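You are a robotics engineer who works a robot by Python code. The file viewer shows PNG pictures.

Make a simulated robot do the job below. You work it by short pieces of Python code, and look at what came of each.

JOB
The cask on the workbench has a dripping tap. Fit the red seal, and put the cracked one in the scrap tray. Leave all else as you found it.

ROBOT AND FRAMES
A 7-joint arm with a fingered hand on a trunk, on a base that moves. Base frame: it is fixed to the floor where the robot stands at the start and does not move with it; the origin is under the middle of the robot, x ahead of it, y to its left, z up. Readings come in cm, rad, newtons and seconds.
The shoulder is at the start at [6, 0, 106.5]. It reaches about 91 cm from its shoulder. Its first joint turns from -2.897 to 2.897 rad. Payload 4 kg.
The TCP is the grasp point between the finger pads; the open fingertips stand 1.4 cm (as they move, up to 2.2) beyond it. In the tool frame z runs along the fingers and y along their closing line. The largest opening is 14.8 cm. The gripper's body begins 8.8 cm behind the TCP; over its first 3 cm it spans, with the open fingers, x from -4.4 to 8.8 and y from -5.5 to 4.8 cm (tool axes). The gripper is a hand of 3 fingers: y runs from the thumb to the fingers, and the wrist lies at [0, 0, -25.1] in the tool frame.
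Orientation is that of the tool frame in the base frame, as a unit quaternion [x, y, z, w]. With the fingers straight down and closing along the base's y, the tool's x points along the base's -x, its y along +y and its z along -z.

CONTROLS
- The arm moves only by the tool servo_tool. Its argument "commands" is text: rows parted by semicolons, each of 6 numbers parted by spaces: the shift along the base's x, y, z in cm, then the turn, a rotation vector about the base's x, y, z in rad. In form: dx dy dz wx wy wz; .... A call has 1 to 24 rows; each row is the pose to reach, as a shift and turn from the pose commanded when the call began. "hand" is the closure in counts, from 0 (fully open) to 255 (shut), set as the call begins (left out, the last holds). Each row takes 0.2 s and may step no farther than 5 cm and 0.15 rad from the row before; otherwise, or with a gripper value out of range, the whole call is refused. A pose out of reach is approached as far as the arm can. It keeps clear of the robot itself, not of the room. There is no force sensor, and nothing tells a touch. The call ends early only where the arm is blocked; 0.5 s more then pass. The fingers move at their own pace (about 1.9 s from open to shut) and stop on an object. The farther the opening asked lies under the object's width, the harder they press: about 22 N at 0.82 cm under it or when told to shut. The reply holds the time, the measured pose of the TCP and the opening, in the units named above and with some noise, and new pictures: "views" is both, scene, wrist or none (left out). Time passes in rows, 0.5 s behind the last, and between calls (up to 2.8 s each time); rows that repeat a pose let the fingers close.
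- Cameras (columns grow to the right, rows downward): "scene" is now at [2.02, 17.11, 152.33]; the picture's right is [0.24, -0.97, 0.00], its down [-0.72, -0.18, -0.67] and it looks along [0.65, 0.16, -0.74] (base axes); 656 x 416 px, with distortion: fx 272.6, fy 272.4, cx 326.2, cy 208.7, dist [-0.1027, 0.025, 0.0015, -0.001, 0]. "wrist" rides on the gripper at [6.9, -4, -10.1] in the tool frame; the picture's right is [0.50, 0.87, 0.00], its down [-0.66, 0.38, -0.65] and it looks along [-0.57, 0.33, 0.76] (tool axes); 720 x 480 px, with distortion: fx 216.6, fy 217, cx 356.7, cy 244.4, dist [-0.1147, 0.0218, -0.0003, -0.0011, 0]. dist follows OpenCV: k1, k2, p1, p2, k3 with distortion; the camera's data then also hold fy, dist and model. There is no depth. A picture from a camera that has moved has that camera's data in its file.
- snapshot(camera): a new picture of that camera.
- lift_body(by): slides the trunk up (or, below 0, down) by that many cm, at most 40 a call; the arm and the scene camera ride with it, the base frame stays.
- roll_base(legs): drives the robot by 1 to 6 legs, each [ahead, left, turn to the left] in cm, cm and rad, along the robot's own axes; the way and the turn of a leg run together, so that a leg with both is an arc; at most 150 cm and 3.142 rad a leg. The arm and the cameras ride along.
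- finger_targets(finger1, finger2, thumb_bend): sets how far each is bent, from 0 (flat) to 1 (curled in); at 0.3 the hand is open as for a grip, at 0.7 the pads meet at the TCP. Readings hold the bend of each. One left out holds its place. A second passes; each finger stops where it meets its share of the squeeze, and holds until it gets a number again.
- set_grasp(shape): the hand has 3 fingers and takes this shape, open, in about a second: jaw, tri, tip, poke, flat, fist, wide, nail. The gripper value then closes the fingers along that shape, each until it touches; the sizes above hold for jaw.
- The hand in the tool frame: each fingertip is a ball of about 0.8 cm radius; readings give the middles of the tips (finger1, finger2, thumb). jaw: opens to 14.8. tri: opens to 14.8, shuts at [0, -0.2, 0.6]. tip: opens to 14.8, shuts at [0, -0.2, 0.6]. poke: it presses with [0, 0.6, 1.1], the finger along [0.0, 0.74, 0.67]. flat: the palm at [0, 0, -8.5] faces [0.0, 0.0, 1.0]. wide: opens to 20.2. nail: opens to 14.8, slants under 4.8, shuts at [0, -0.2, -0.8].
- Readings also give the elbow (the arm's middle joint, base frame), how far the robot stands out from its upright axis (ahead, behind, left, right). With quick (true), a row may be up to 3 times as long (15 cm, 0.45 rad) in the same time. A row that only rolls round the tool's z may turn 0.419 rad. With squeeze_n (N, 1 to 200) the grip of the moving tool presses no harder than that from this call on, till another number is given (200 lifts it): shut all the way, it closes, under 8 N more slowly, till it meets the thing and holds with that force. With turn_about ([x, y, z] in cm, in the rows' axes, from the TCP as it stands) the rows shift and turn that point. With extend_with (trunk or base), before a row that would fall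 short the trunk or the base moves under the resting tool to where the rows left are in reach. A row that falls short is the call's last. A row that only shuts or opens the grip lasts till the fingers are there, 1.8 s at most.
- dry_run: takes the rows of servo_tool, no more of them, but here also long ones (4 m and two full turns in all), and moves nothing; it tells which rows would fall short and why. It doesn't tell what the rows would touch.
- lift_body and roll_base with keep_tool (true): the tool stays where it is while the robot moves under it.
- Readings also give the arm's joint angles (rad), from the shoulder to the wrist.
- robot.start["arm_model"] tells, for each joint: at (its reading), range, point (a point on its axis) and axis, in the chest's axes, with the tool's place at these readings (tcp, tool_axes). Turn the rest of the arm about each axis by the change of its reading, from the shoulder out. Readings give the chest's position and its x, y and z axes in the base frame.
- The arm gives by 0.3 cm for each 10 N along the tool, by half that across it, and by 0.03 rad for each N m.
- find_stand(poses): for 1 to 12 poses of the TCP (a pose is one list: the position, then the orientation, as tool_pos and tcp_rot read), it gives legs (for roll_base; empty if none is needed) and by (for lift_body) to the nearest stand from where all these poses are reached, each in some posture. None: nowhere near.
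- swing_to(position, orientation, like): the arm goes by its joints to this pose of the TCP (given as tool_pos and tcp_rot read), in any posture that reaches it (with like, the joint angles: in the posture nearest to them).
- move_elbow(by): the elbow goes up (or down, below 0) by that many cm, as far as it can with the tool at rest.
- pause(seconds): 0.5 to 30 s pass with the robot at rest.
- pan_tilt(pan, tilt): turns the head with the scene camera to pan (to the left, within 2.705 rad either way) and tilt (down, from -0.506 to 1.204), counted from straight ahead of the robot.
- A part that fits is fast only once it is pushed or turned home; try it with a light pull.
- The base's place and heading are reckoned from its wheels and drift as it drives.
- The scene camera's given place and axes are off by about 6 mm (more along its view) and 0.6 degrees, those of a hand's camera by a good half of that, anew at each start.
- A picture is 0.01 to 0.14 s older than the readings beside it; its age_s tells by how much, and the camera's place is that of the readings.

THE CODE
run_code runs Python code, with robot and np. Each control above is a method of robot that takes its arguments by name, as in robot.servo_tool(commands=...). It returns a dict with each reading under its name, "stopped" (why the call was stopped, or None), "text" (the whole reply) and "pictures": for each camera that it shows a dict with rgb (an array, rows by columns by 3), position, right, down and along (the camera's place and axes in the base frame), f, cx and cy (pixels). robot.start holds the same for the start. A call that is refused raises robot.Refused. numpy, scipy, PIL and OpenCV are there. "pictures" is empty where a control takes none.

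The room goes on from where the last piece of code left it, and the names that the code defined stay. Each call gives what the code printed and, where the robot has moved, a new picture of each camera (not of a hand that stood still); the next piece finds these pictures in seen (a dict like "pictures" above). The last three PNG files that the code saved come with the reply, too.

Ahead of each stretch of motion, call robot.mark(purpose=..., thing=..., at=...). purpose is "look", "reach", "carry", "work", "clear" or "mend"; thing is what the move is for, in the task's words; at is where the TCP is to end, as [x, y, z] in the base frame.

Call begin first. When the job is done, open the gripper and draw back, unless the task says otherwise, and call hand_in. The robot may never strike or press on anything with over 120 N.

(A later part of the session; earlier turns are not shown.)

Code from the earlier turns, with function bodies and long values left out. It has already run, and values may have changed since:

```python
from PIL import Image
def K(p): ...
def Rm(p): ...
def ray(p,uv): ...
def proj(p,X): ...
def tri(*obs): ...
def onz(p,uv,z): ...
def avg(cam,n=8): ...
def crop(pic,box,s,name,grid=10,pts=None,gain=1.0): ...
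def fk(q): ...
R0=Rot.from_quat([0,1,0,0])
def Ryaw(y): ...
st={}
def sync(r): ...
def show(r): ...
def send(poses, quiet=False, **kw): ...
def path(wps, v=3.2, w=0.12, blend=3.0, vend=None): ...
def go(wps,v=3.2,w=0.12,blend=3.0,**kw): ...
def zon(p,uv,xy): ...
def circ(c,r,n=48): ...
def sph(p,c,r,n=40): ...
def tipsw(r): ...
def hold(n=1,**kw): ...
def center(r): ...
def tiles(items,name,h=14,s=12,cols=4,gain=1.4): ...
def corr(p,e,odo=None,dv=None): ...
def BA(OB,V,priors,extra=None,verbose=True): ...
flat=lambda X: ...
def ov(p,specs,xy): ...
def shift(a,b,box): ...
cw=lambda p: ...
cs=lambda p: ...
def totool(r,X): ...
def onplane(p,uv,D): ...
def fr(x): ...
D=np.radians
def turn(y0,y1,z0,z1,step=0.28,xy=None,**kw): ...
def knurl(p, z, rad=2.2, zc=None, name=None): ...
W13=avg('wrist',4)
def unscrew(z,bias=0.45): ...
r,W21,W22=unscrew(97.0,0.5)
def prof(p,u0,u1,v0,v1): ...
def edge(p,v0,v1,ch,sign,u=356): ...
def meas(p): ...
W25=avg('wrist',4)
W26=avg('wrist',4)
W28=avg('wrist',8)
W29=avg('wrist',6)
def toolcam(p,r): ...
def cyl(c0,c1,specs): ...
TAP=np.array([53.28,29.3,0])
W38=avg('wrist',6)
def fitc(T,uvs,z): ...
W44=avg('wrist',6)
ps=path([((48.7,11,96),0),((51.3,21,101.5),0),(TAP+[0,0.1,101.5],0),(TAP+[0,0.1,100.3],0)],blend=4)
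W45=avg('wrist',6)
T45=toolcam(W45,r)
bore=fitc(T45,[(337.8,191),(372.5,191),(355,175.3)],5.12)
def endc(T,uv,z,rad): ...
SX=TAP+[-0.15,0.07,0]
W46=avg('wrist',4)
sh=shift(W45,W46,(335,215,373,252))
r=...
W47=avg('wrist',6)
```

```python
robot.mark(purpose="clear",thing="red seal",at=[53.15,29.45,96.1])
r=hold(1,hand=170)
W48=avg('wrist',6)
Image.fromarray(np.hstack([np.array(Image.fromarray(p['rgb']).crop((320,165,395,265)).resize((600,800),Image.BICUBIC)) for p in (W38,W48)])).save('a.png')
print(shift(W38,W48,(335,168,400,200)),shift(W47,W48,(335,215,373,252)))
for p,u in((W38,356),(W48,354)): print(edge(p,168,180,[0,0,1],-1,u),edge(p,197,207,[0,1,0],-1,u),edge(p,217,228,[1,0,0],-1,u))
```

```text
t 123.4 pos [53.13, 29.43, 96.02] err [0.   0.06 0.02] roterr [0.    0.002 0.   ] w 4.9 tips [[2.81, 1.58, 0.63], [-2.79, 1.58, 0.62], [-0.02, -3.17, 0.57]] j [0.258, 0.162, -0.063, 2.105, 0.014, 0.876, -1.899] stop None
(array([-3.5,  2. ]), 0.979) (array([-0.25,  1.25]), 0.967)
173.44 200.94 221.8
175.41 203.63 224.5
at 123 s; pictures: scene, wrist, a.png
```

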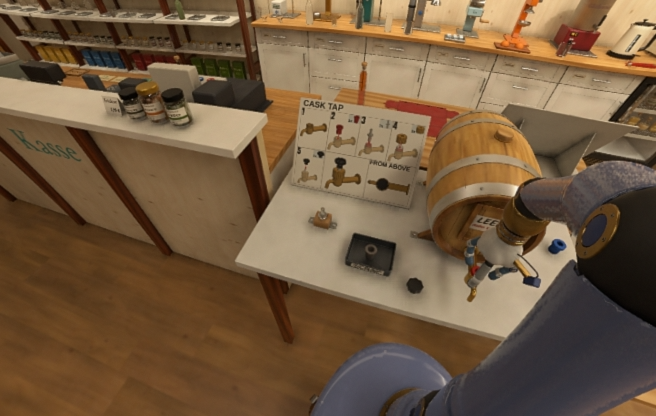

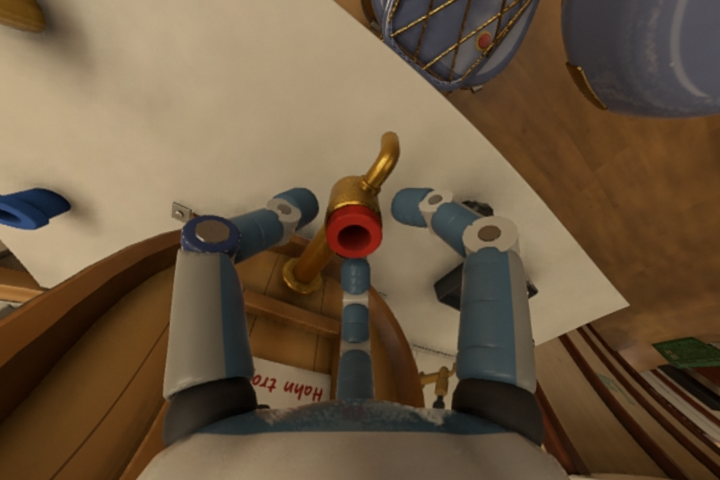

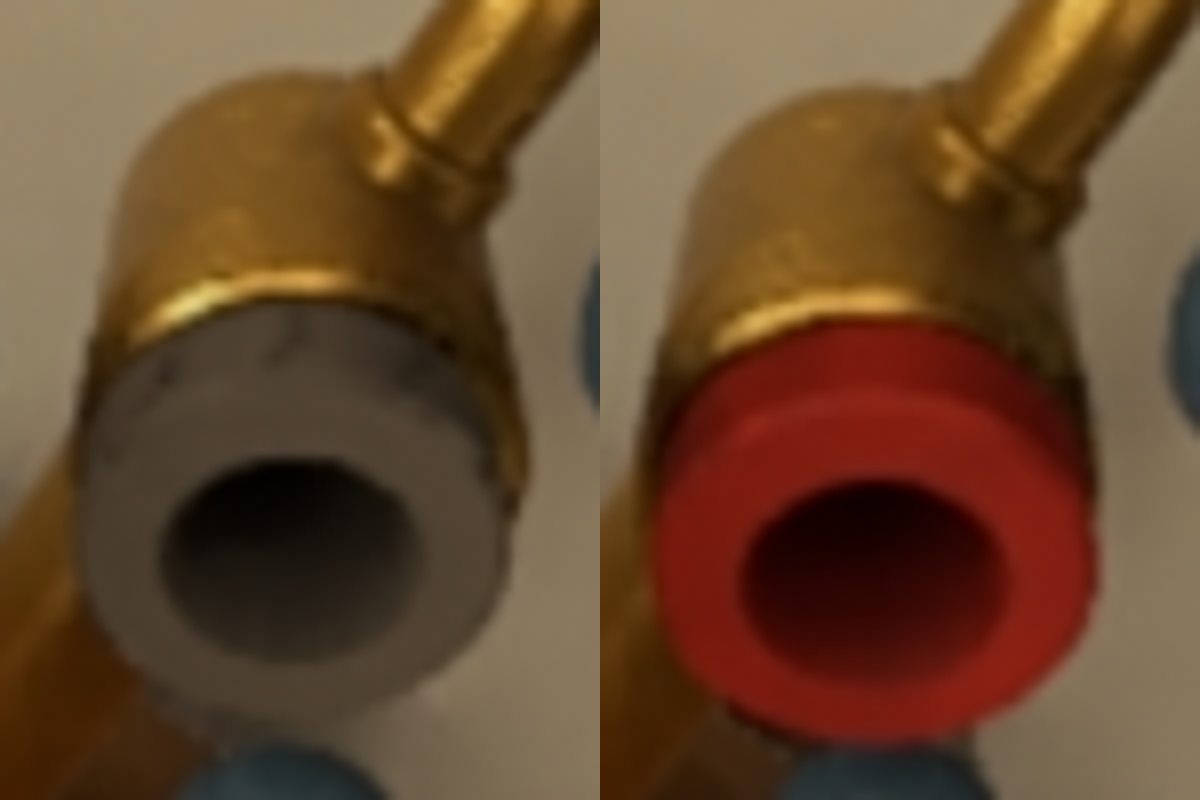

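```python
SEAL_HOLE=onz(cw(W48),(353.9,237.5),96.22);print(SEAL_HOLE)
robot.mark(purpose="reach",thing="tap spindle",at=[67.35,71.7,91.15])
B2=np.array([67.35,71.53,0])
ps=path([(SX+[0,0,101],0),((53.5,46,101),0),(B2+[0,0,98.5],0),(B2+[0,0,91.15],0)],blend=4.5)
for p_,R_ in ps: print(p_.round(1),end=' | ')
r=send(ps)
W49=avg('wrist',4)
r=hold(1,hand=255,squeeze_n=9);print(center(r))
W50=avg('wrist',6)
crop(W49,(300,150,410,290),7,'a.png',gain=1.4)
crop(W50,(300,150,410,290),7,'b.png',gain=1.4)
```

```text
[53.22 29.62 96.22]
[53.1 29.4 96.8] | [53.1 29.4 99.1] | [ 53.2  31.5 101. ] | [ 53.2  34.6 101. ] | [ 53.3  37.7 101. ] | [ 53.4  40.8 101. ] | [ 53.6  43.9 101. ] | [ 54.3  46.9 100.8] | [ 55.5  49.8 100.6] | [ 57.   52.5 100.4] | [ 58.5  55.2 100.1] | [60.  57.9 99.8] | [61.4 60.6 99.6] | [62.9 63.4 99.3] | [64.4 66.1 99. ] | [65.9 68.8 98.8] | [67.1 71.1 97.3] | [67.4 71.5 94.2] | [67.4 71.5 91.9] | [67.4 71.5 91.2] | t 127.8 pos [67.42, 71.68, 91.13] err [ 0.07  0.15 -0.02] roterr [0.    0.002 0.   ] w 4.9 tips [[2.83, 1.65, 0.63], [-2.79, 1.58, 0.62], [-0.02, -3.17, 0.57]] j [-0.429, 0.824, 0.239, 1.208, -0.192, 1.133, -0.894] stop None
t 129.9 pos [67.42, 71.67, 91.14] err [ 0.07  0.14 -0.01] roterr [0.    0.002 0.   ] w 0.61 tips [[1.21, 0.68, 0.52], [-1.01, 0.58, 0.58], [-0.03, -0.84, 0.61]] j [-0.429, 0.824, 0.239, 1.21, -0.192, 1.131, -0.894] stop None
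(array([0.11, 0.31]), np.float64(0.36), array([67.3 , 71.98, 90.57]))
at 130 s; pictures: scene, wrist, a.png, b.png
```

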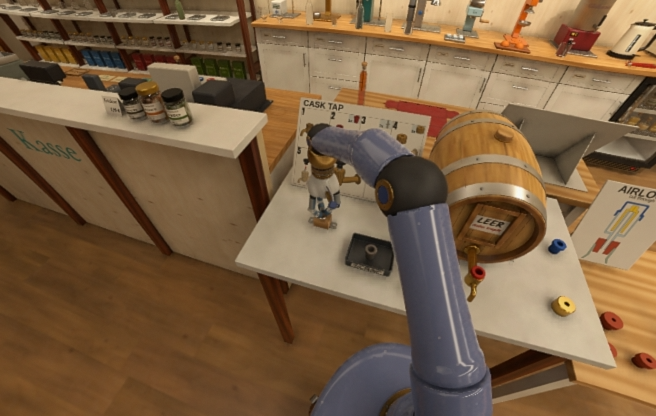

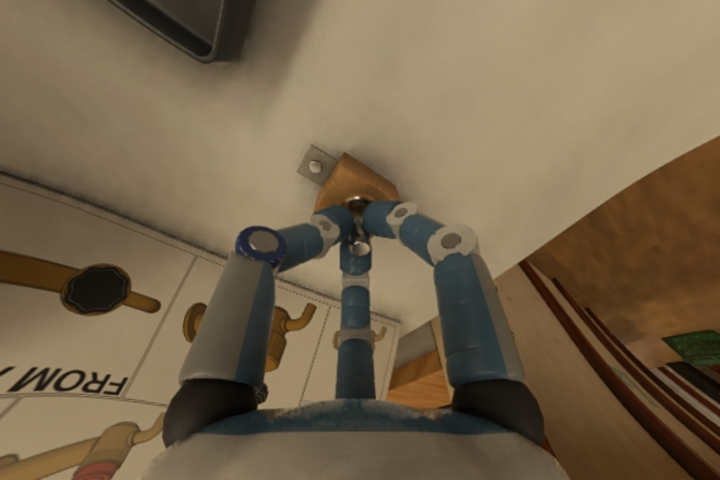

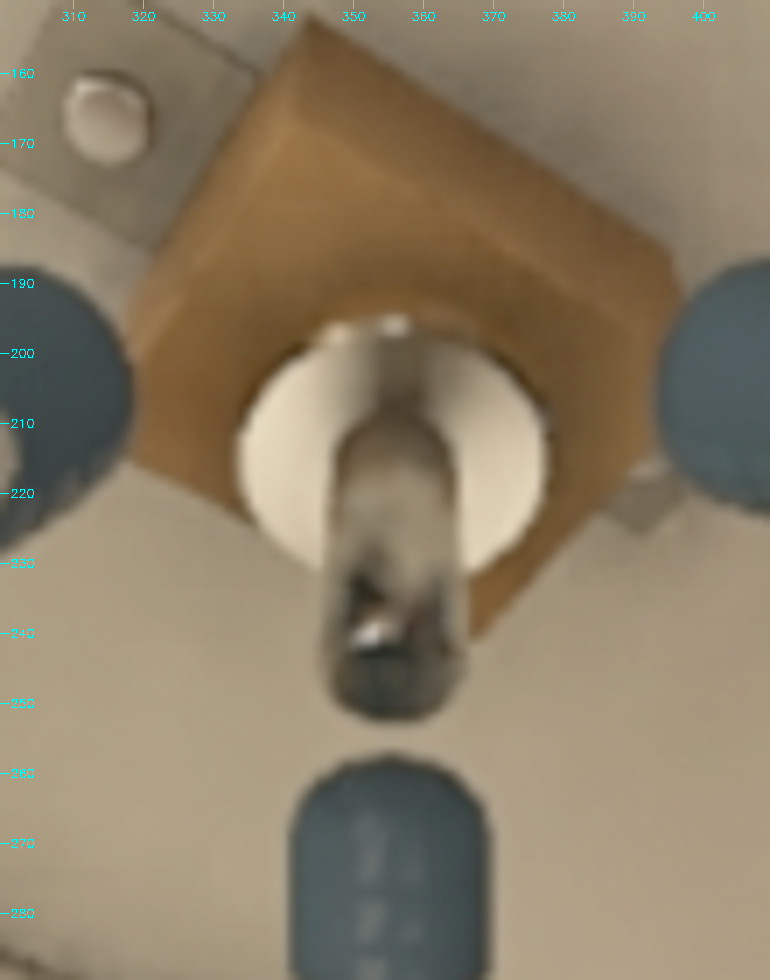

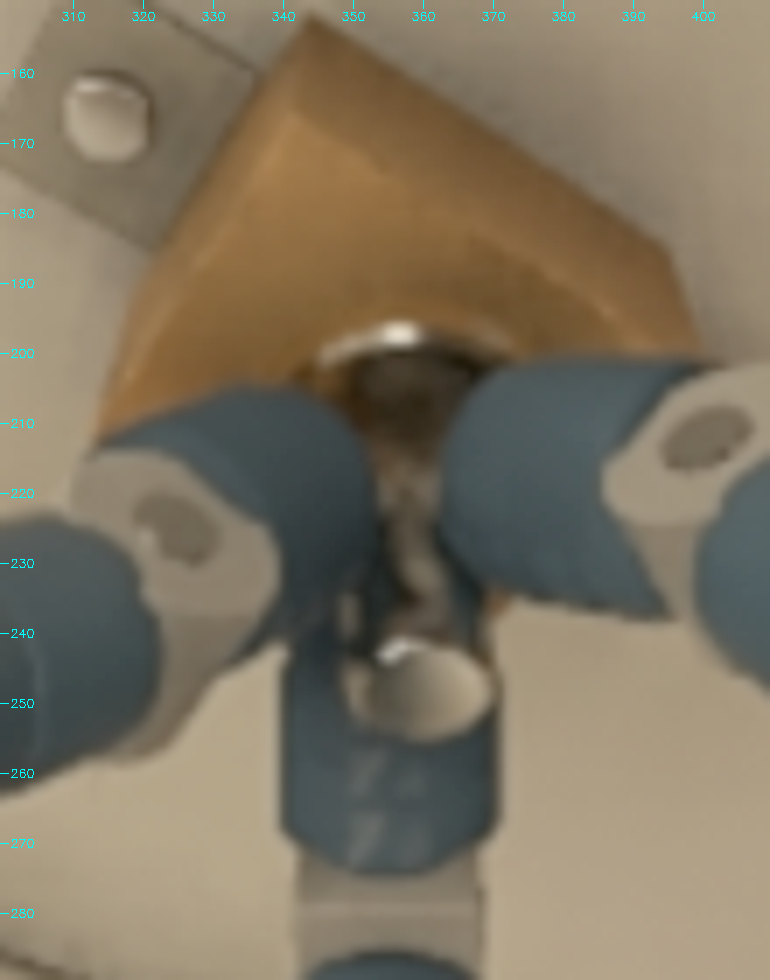

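```python
robot.mark(purpose="carry",thing="tap spindle",at=[53.25,29.35,98.9])
B3=B2+[0.03,-0.18,0];T3=np.array([53.28,29.25,0])
ps=[(B3+[0,0,z],Ryaw(0)) for z in (91.4,92.1,93.2)]
keep=dict(st);st['p']=ps[-1][0]
ps2=path([(B3+[0,0,100],0),((53.5,46,104.5),0),(T3+[0,0,104.5],0),(T3+[0,0,103.3],0)],blend=4)
st.update(keep)
ps=ps+[(B3+[0,0,94.8],Ryaw(0))]+ps2[1:] if ps2[1][0][2]>95.5 else ps+ps2
ps[4]=(np.r_[ps[4][0][:2],max(ps[4][0][2],96.8)],ps[4][1])
for p_,R_ in ps: print(p_.round(1),end=' | ')
r=send(ps);print(center(r))
W51=avg('wrist',6)
crop(W51,(315,145,400,265),9,'a.png',gain=1.4)
```

```text
[67.4 71.4 91.4] | [67.4 71.4 92.1] | [67.4 71.4 93.2] | [67.4 71.4 94.8] | [67.4 71.4 96.8] | [67.  70.7 99.3] | [ 65.7  68.3 100.5] | [ 64.3  65.7 101. ] | [ 62.8  63.  101.5] | [ 61.3  60.3 102. ] | [ 59.9  57.6 102.4] | [ 58.4  54.9 102.9] | [ 56.9  52.2 103.4] | [ 55.4  49.6 103.9] | [ 54.2  46.7 104.3] | [ 53.6  43.7 104.5] | [ 53.4  40.6 104.5] | [ 53.4  37.5 104.5] | [ 53.3  34.4 104.5] | [ 53.3  31.3 104.5] | [ 53.3  29.3 104.1] | [ 53.3  29.2 103.3] | t 134.8 pos [53.3, 29.37, 103.4] err [0.02 0.12 0.1 ] roterr [0.002 0.002 0.   ] w 0.57 tips [[1.21, 0.68, 0.52], [-1.01, 0.58, 0.58], [0.01, -0.89, 0.53]] j [0.216, 0.063, -0.11, 1.976, 0.009, 1.107, -1.899] stop None
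(array([0.12, 0.27]), np.float64(0.37), array([ 53.18,  29.64, 102.86]))
at 135 s; pictures: scene, wrist, a.png
```

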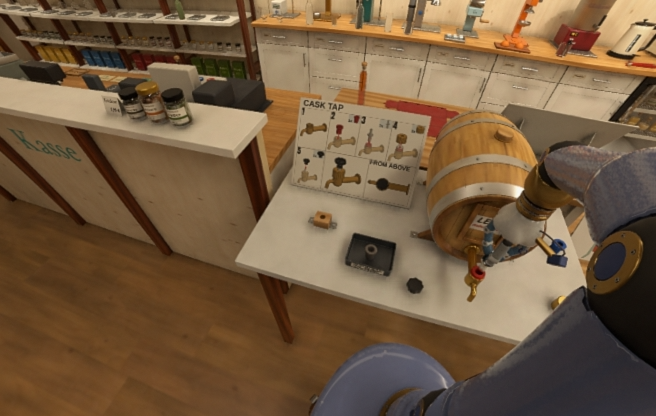

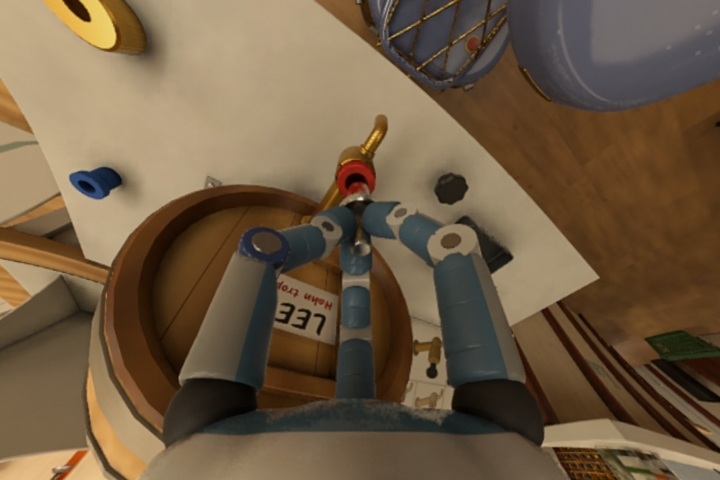

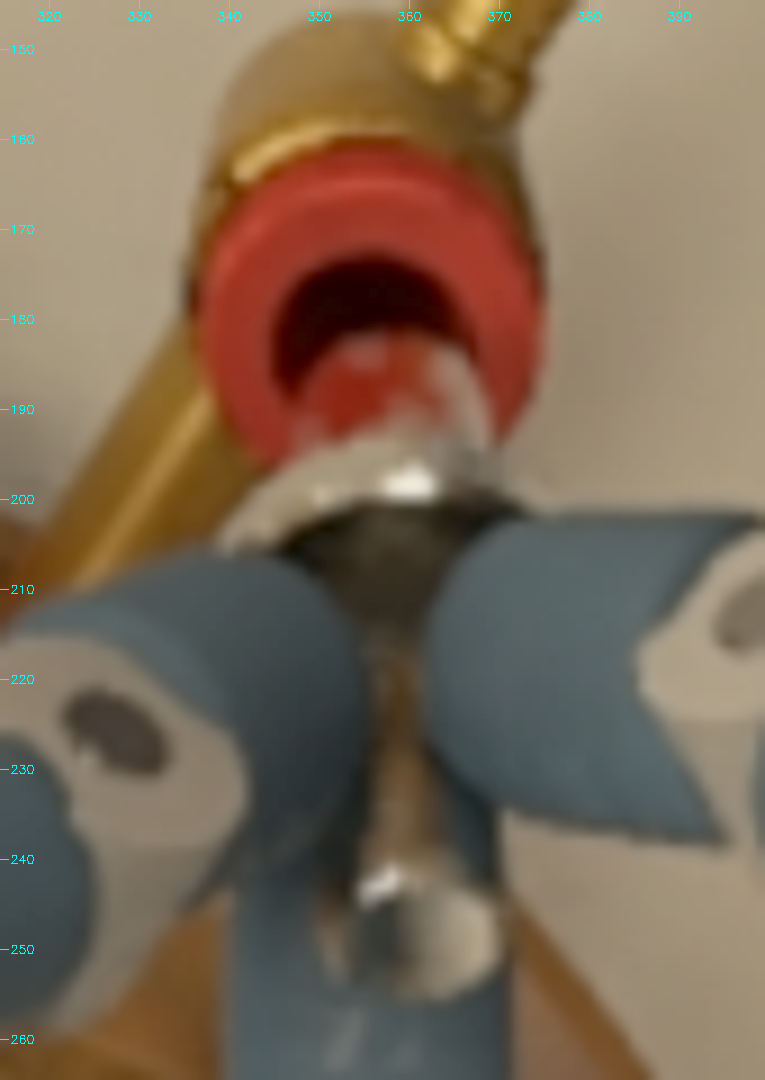

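```python
T51=toolcam(W51,r)
hc=fitc(T51,[(344.6,182.5),(367.3,182.5),(356,172.4)],7.15)[0];ho=fitc(T51,[(336.5,181),(375,181),(356,164)],7.15)[0]
e=endc(T51,(358.2,180.7),5.55,.72);print(hc,ho,e)
d=np.clip(hc-e,-.35,.35);T4=T3+[-d[0],d[1],0];print(T4)
robot.mark(purpose="work",thing="tap spindle",at=[T4[0],T4[1]+.1,98.9])
r=send([(T4+[0,0,z],Ryaw(0)) for z in (103.0,102.4,101.8,101.2,100.7)])
W52=avg('wrist',4)
for box in [(352,238,373,258),(350,192,370,203)]: print(shift(W51,W52,box))
crop(W52,(315,145,400,265),9,'a.png',gain=1.4)
```

```text
[0.03 0.09] [0.06 0.05] [0.33 0.13]
[53.58 29.21  0.  ]
t 136.1 pos [53.59, 29.33, 100.74] err [0.01 0.12 0.04] roterr [0.    0.002 0.   ] w 0.57 tips [[1.33, 0.56, 0.66], [-1.01, 0.58, 0.58], [0.01, -0.89, 0.53]] j [0.216, 0.105, -0.108, 2.014, 0.012, 1.026, -1.899] stop None
(array([0. , 0.5]), 0.951)
(array([-0.75,  0.  ]), 0.93)
at 136 s; pictures: scene, wrist, a.png
```

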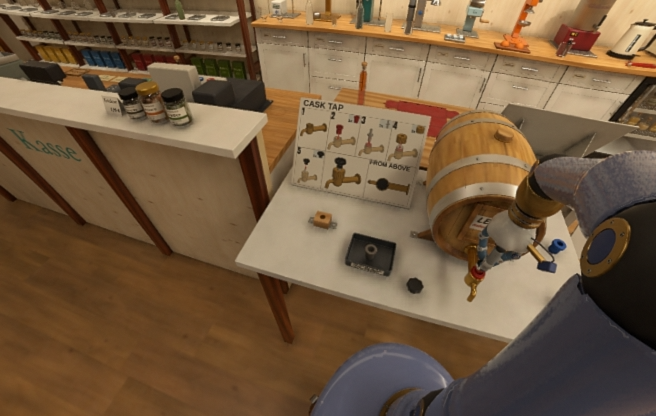

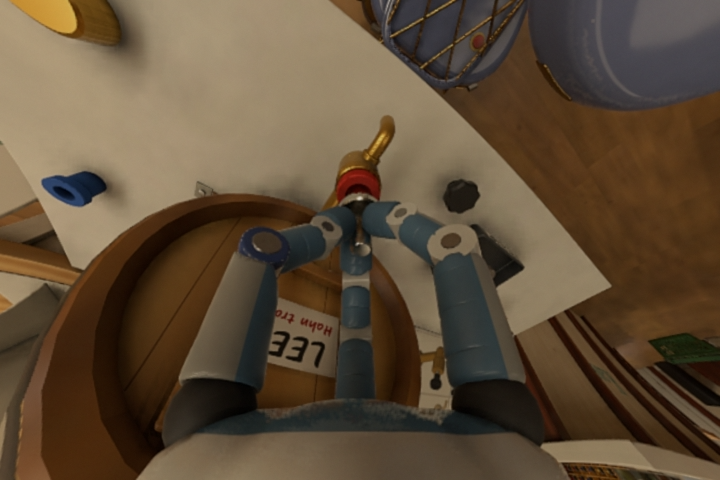

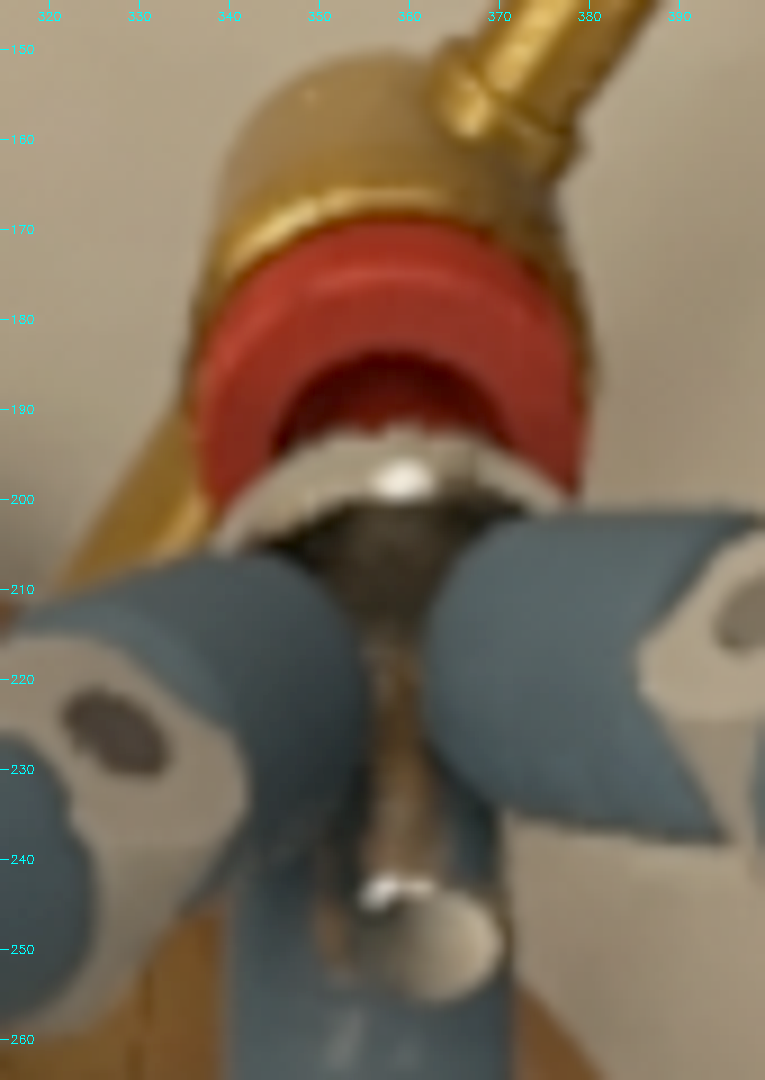

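```python
T5=np.array([53.42,29.22,0])
r=send([(T4+(T5-T4)*f+[0,0,z],Ryaw(0)) for f,z in ((.3,100.2),(.7,99.5),(1,99.0),(1,98.7),(1,98.6))])
W53=avg('wrist',4)
for box in [(352,238,373,258),(350,192,370,203)]: print(shift(W52,W53,box))
robot.mark(purpose="clear",thing="tap spindle",at=[53.42,29.35,98.6])
r=hold(1,hand=145,squeeze_n=200)
W54=avg('wrist',6)
Image.fromarray(np.hstack([np.array(Image.fromarray(p['rgb']).crop((320,150,395,265)).resize((525,805),Image.BICUBIC)) for p in (W29,W54)])).save('a.png')
for p,u in((W29,357),(W54,357)): print(edge(p,155,166,[0,0,1],-1,u),edge(p,176,187,[0,1,0],-1,u),edge(p,192,203,[1,1,1],-1,u))
```

```text
t 137.2 pos [53.53, 29.21, 98.78] err [ 0.11 -0.01  0.18] roterr [0.    0.002 0.   ] w 0.57 tips [[1.33, 0.56, 0.66], [-1.01, 0.58, 0.58], [0.01, -0.89, 0.53]] j [0.218, 0.129, -0.108, 2.053, 0.017, 0.963, -1.906] stop None
(array([-0.25, -0.25]), 0.914)
(array([0.75, 0.25]), 0.965)
t 138.8 pos [53.53, 29.21, 98.76] err [ 0.11 -0.01  0.16] roterr [0.    0.002 0.   ] w 6.39 tips [[3.49, 2.0, 0.6], [-3.38, 2.01, 0.62], [0.01, -4.02, 0.61]] j [0.218, 0.129, -0.108, 2.053, 0.017, 0.962, -1.906] stop None
159.56 180.34 195.74
159.61 180.78 198.58
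at 139 s; pictures: scene, wrist, a.png
```

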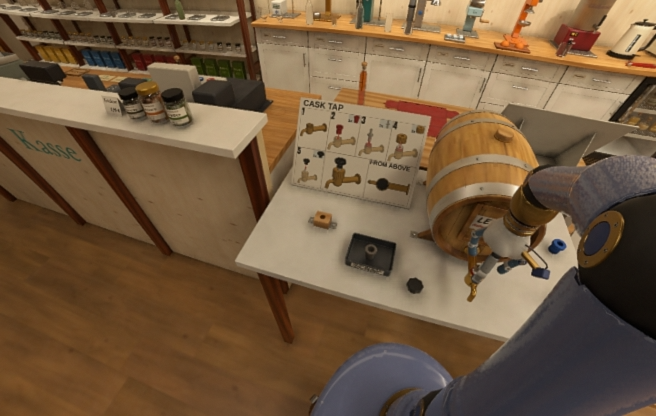

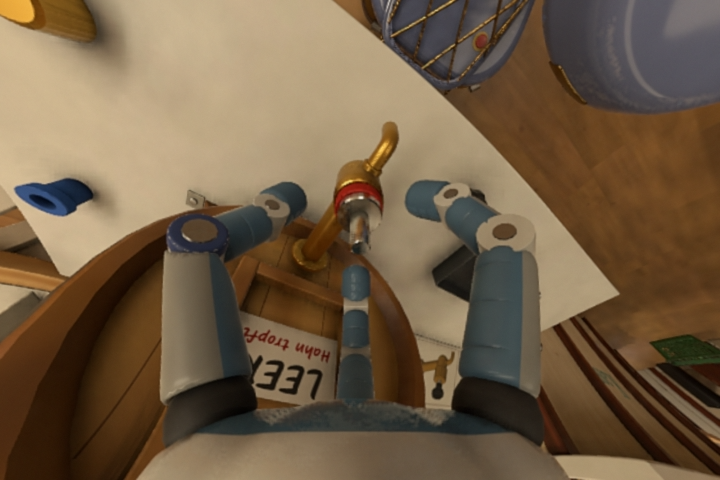

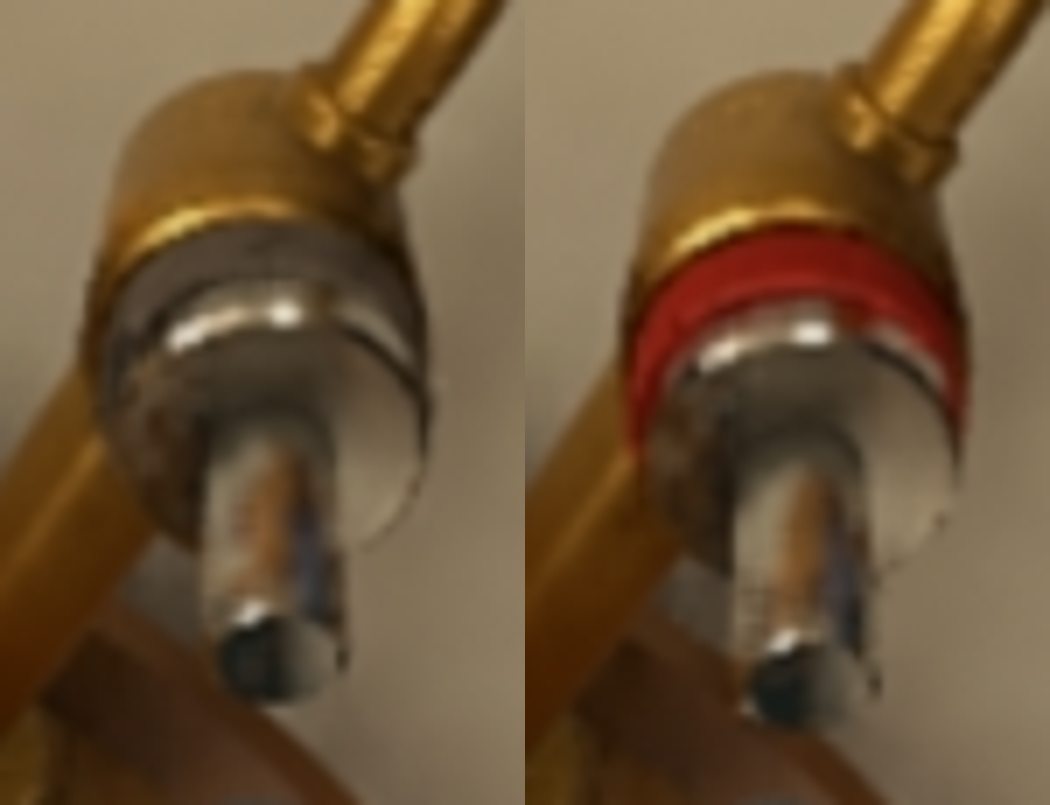

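```python
robot.mark(purpose="reach",thing="tap cap",at=[53.95,2.8,87.45])
C2=np.array([53.97,2.72,0])
ps=path([(T5+[0,0,104.2],0),((51.8,16,103.5),0),(C2+[0,0,95],0),(C2+[0,0,87.45],0)],blend=4)
for p_,R_ in ps: print(p_.round(1),end=' | ')
r=send(ps)
W55=avg('wrist',6);S55=avg('scene',6)
Image.fromarray(np.hstack([np.array(Image.fromarray(p['rgb']).crop((590,360,720,480)).resize((650,600),Image.BICUBIC)) for p in (W28,W55)])).save('a.png')
crop(W55,(300,160,410,290),6,'b.png',gain=1.4)
```

```text
[53.4 29.2 99.4] | [ 53.4  29.2 101.7] | [ 53.2  27.6 104. ] | [ 52.8  24.5 103.9] | [ 52.5  21.4 103.8] | [ 52.1  18.3 103.5] | [ 52.1  15.3 102.7] | [ 52.4  12.5 101.3] | [52.8  9.9 99.6] | [53.2  7.3 97.9] | [53.6  4.7 96.2] | [53.9  3.  93.7] | [54.   2.7 90.6] | [54.   2.7 88.2] | [54.   2.7 87.4] | t 142.2 pos [53.99, 2.79, 87.48] err [0.02 0.07 0.03] roterr [0.002 0.002 0.   ] w 6.39 tips [[3.49, 2.0, 0.6], [-3.38, 2.01, 0.62], [0.01, -4.02, 0.61]] j [0.677, 0.702, -0.213, 1.555, 0.175, 0.906, -2.519] stop None
at 142 s; pictures: scene, wrist, a.png, b.png
```

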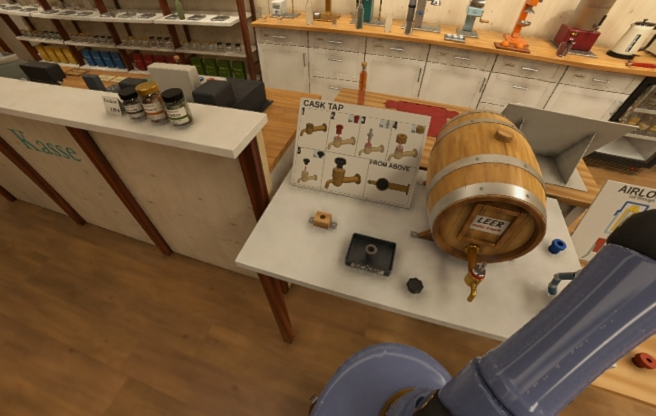

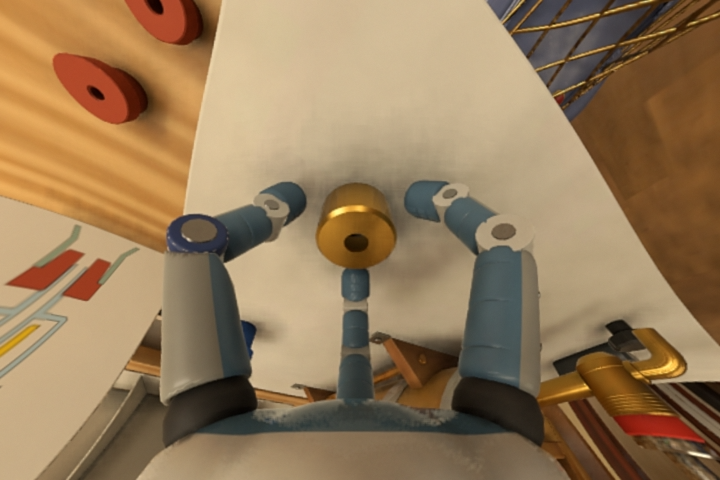

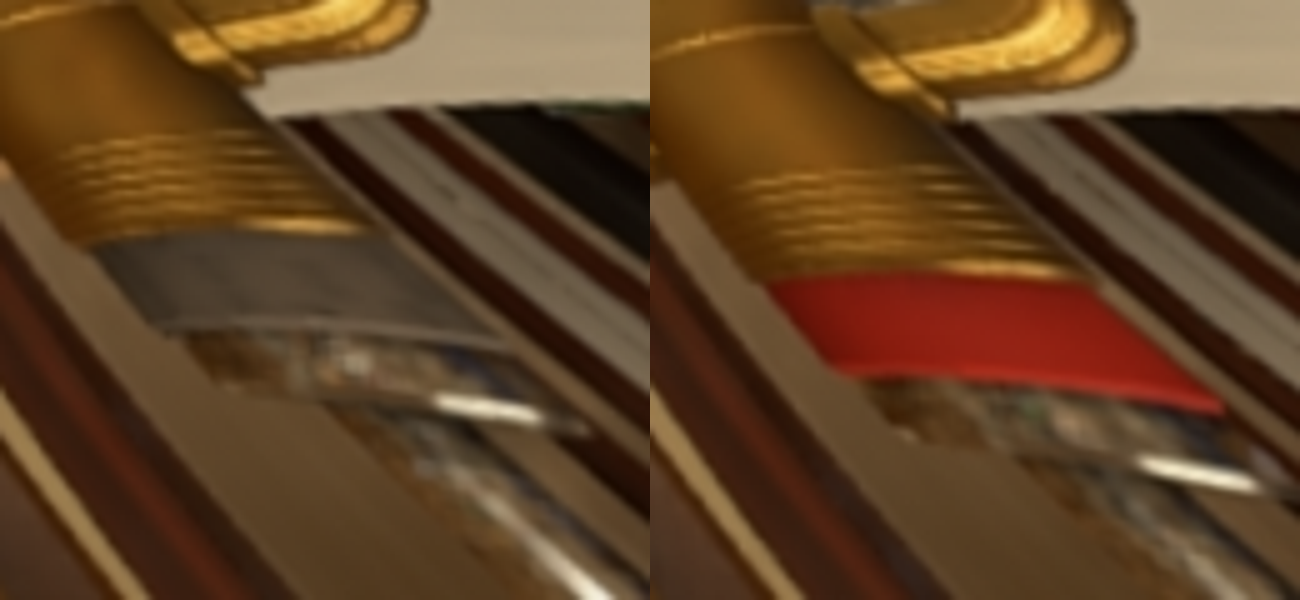

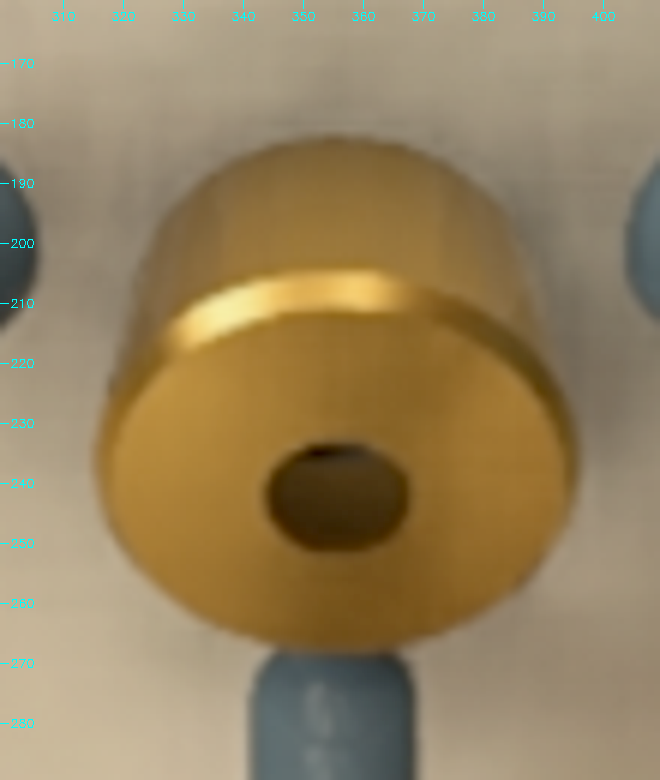

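```python
r=hold(1,hand=255);print(center(r))
W56=avg('wrist',4)
robot.mark(purpose="carry",thing="tap cap",at=[53.28,29.45,97.2])
T6=np.array([53.3,29.33,0])
ps=path([(C2+[0,0,95],0),((51.8,17,104.5),D(28)),(T6+[0,0,105],D(54)),(T6+[0,0,103.4],D(55))],blend=4)
for p_,R_ in ps: print(p_.round(1),round(np.degrees((R_*R0.inv()).as_rotvec()[2])),end=' | ')
r=send(ps);print(center(r))
W57=avg('wrist',6);S57=avg('scene',4)
Image.fromarray(np.hstack([np.array(Image.fromarray(p['rgb']).crop((310,135,405,280)).resize((570,870),Image.BICUBIC)) for p in (W26,W57)])).save('a.png')
```

```text
t 143.9 pos [54.06, 2.75, 87.43] err [ 0.09  0.03 -0.02] roterr [0.    0.002 0.   ] w 4.01 tips [[2.4, 1.4, 0.56], [-2.46, 1.47, 0.55], [0.08, -2.57, 0.5]] j [0.677, 0.703, -0.213, 1.555, 0.175, 0.902, -2.519] stop None
(array([-0.05,  0.17]), np.float64(1.94), array([54.11,  2.92, 86.89]))
[54.   2.7 88.2] 0 | [54.   2.7 90.6] 0 | [53.9  3.1 93.7] 0 | [53.7  4.8 96.3] 4 | [53.3  7.3 98.1] 9 | [52.9  9.9 99.8] 14 | [ 52.5  12.6 101.5] 19 | [ 52.1  15.2 103.2] 24 | [ 52.1  18.2 104.3] 30 | [ 52.3  21.3 104.7] 37 | [ 52.7  24.4 104.8] 44 | [ 53.1  27.5 104.9] 50 | [ 53.3  29.3 104.2] 54 | [ 53.3  29.3 103.4] 55 | t 147.1 pos [53.2, 29.55, 103.36] err [-0.1   0.22 -0.04] roterr [-0.005  0.002 -0.001] w 4.01 tips [[2.4, 1.4, 0.56], [-2.46, 1.47, 0.55], [0.08, -2.57, 0.5]] j [0.335, 0.063, 0.023, 1.977, -0.007, 1.101, -2.836] stop None
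(array([-0.05,  0.17]), np.float64(1.94), array([ 53.09,  29.68, 102.82]))
at 147 s; pictures: scene, wrist, a.png
```

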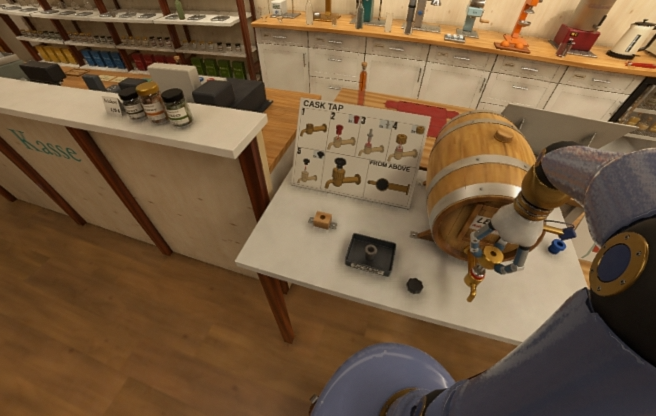

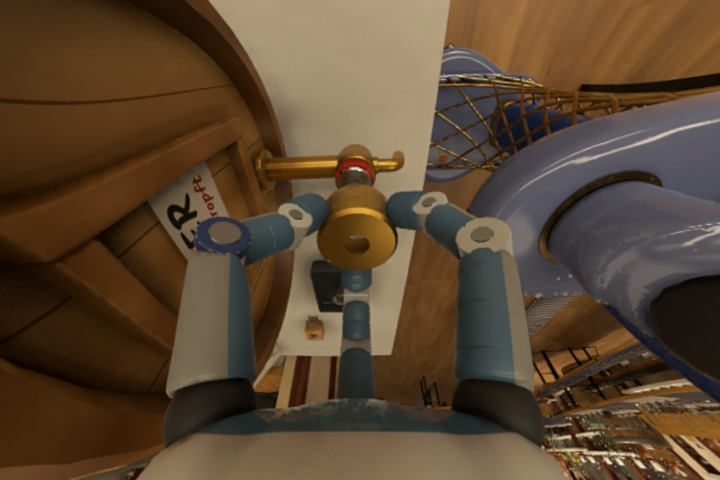

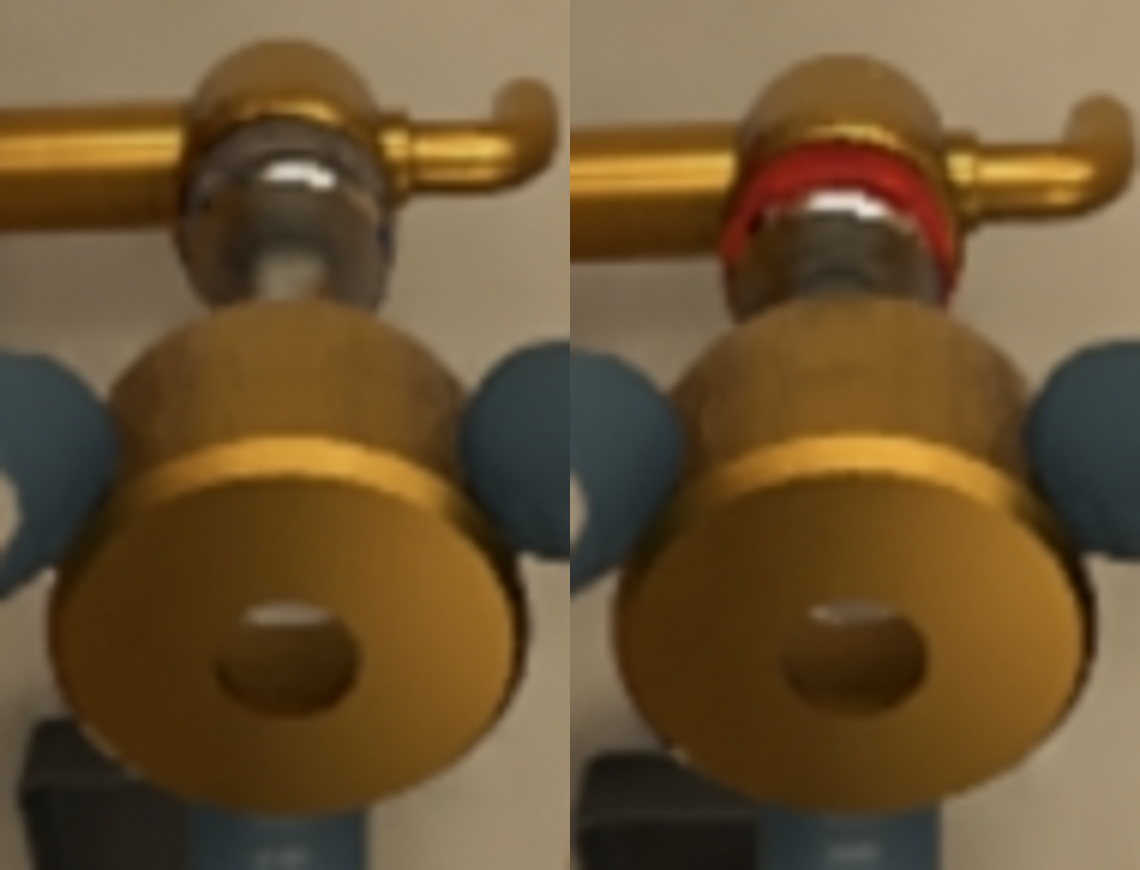

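```python
T57=toolcam(W57,r)
crop(W57,(330,138,385,195),16,'a.png',gain=1.4)
# cap centre in the tool frame, calibrated on the pictures where it was on its thread
for n,uv,tz,capz in [('W11',(356.3,241.2),96.37,97.5),('W13',(355.5,241.7),96.57,97.62),('W22',(356.8,238.8),97.1,98.05)]:
    print(n,onz(T57,uv,tz-capz))
for z in (-0.7,-0.85,-1.0): print(z,fitc(T57,[(345.3,244.5),(369,244.5),(357.2,235.2),(357.2,254.2)],z),fitc(T57,[(317.3,240),(397.3,240),(357.2,270.3)],z+.2))
for p,tz in((W13,96.57),(W22,97.1),(W25,100.15),(W26,105.03),(W57,103.36),(W48,96.02)):
    v=edge(p,135,180,[0,0,1],-1,355);print(v,endc(T57,(356,v),tz-91.4,1.6))
```

```text
W11 [ 0.37 -0.02 -1.13]
W13 [ 0.26 -0.01 -1.05]
W22 [ 0.4  -0.   -0.95]
-0.7 (array([-0.17,  0.35]), np.float64(0.699)) (array([-0.21,  0.38]), np.float64(2.313))
-0.85 (array([-0.06,  0.29]), np.float64(0.688)) (array([-0.09,  0.32]), np.float64(2.275))
-1.0 (array([0.06, 0.22]), np.float64(0.674)) (array([0.02, 0.25]), np.float64(2.238))
171.38 [0.11 0.15]
168.16 [0.14 0.13]
175.09 [-1.46  1.06]
164.6 [-2.2  1.5]
169.57 [-2.12  1.45]
175.47 [0.05 0.18]
at 147 s; pictures: a.png
```

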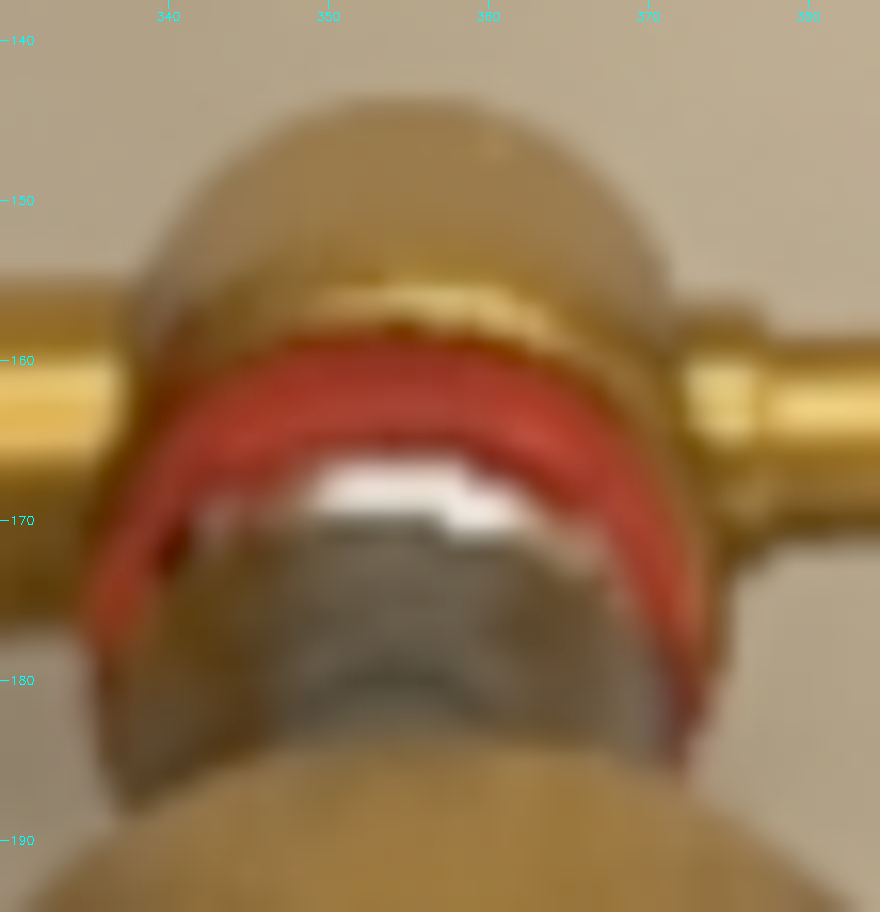

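```python
for n,uv,tz in [('W25',(355.3,156.3),100.15),('W26',(357,140.9),105.03),('W57',(355,143.4),103.36)]: print(n,endc(T57,uv,tz-91.4,1.6))
print('pin foot',endc(T57,(354.3,178.7),103.36-96.85,0.6),'collar',endc(T57,(354.3,169.7),103.36-96.85,1.3))
print('W29 pin foot/collar',endc(T57,(358,208),98.9-96.85,0.6),endc(T57,(357.5,195.8),98.9-96.85,1.3),'body',endc(T57,(356,159.56),98.9-91.4,1.6))
print('W54 collar',endc(T57,(358.6,198.6),98.76-96.85,1.3),'body',endc(T57,(358,159.6),98.76-91.4,1.6))
```

```text
W25 [-0.01  0.15]
W26 [0.08 0.34]
W57 [0.14 0.02]
pin foot [-0.1   0.09] collar [-0.07  0.06]
W29 pin foot/collar [0.02 0.34] [0.16 0.23] body [0.16 0.13]
W54 collar [0.1  0.36] body [0.3  0.27]
at 147 s; pictures: none, as the robot has not moved
```

```python
robot.mark(purpose="work",thing="tap cap",at=[53.4,29.33,97.2])
T7=np.array([53.5,29.14,0])
r=send([(T7+[0,0,z],Ryaw(D(55))) for z in (103.0,102.0,100.9,100.1,99.6,99.2,98.8)])
print(center(r))
W58=avg('wrist',4);print(shift(W57,W58,(330,200,385,232)))
crop(W58,(305,145,405,285),7,'a.png',gain=1.4)
```

```text
t 148.8 pos [53.42, 29.27, 98.9] err [-0.08  0.13  0.1 ] roterr [-0.004  0.003 -0.004] w 4.05 tips [[2.4, 1.4, 0.56], [-2.46, 1.47, 0.55], [0.08, -2.57, 0.5]] j [0.337, 0.131, 0.021, 2.049, -0.007, 0.963, -2.838] stop None
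(array([-0.05,  0.17]), np.float64(1.94), array([53.31, 29.4 , 98.36]))
(array([0.  , 0.25]), 0.99)
at 149 s; pictures: scene, wrist, a.png
```

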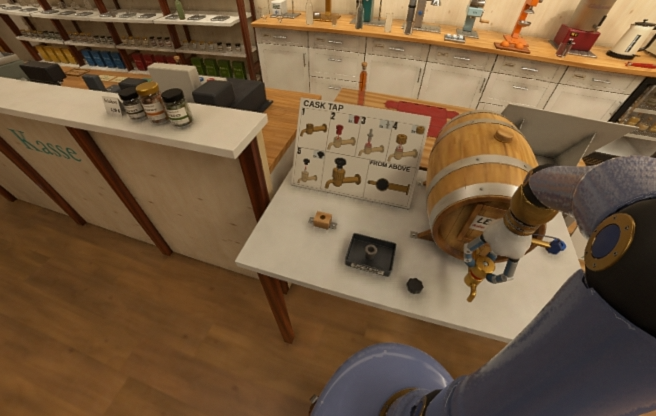

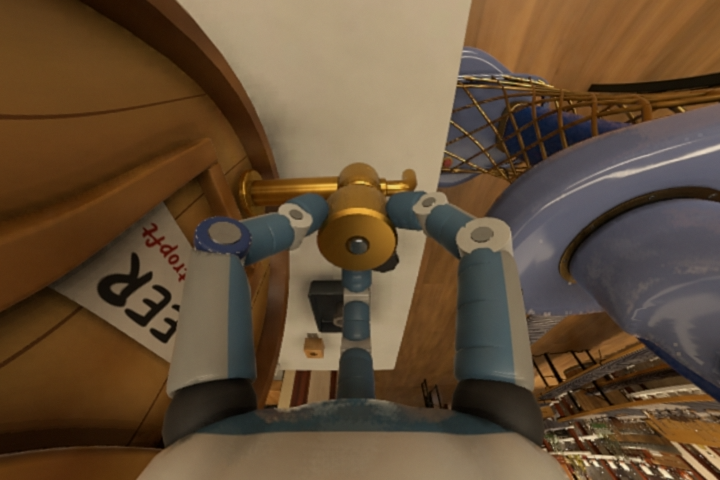

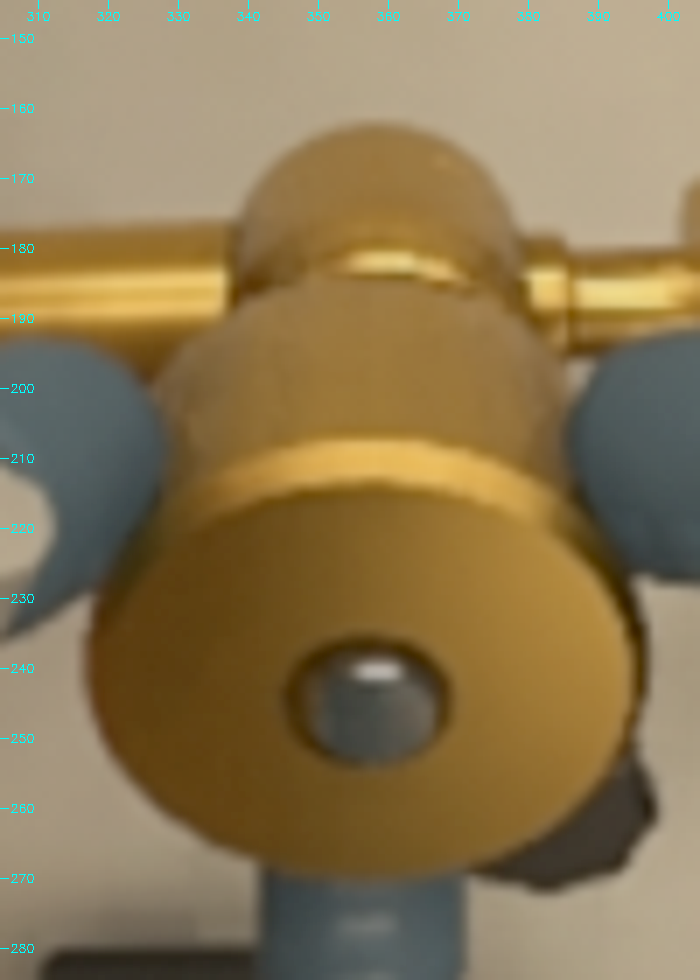

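```python
T8=T7+[-0.1,0.0,0]
r=send([(T8+[0,0,z],Ryaw(D(55))) for z in (98.4,97.8,97.3,97.0,96.85)])
print(center(r))
W59=avg('wrist',4);print(shift(W57,W59,(330,200,385,232)),meas(W59))
crop(W59,(300,160,410,300),6,'a.png',gain=1.4)
```

```text
t 150.0 pos [53.4, 29.38, 96.93] err [0.   0.24 0.08] roterr [-0.004  0.003 -0.004] w 4.05 tips [[2.4, 1.4, 0.56], [-2.46, 1.47, 0.55], [0.08, -2.57, 0.5]] j [0.337, 0.155, 0.021, 2.084, -0.009, 0.904, -2.836] stop None
(array([-0.05,  0.17]), np.float64(1.94), array([53.29, 29.51, 96.39]))
(array([0.25, 0.  ]), 0.971) (np.float64(170.54), np.float64(212.84), np.float64(265.52), 'cap rise since stroke 1', np.float64(0.45))
at 150 s; pictures: scene, wrist, a.png
```

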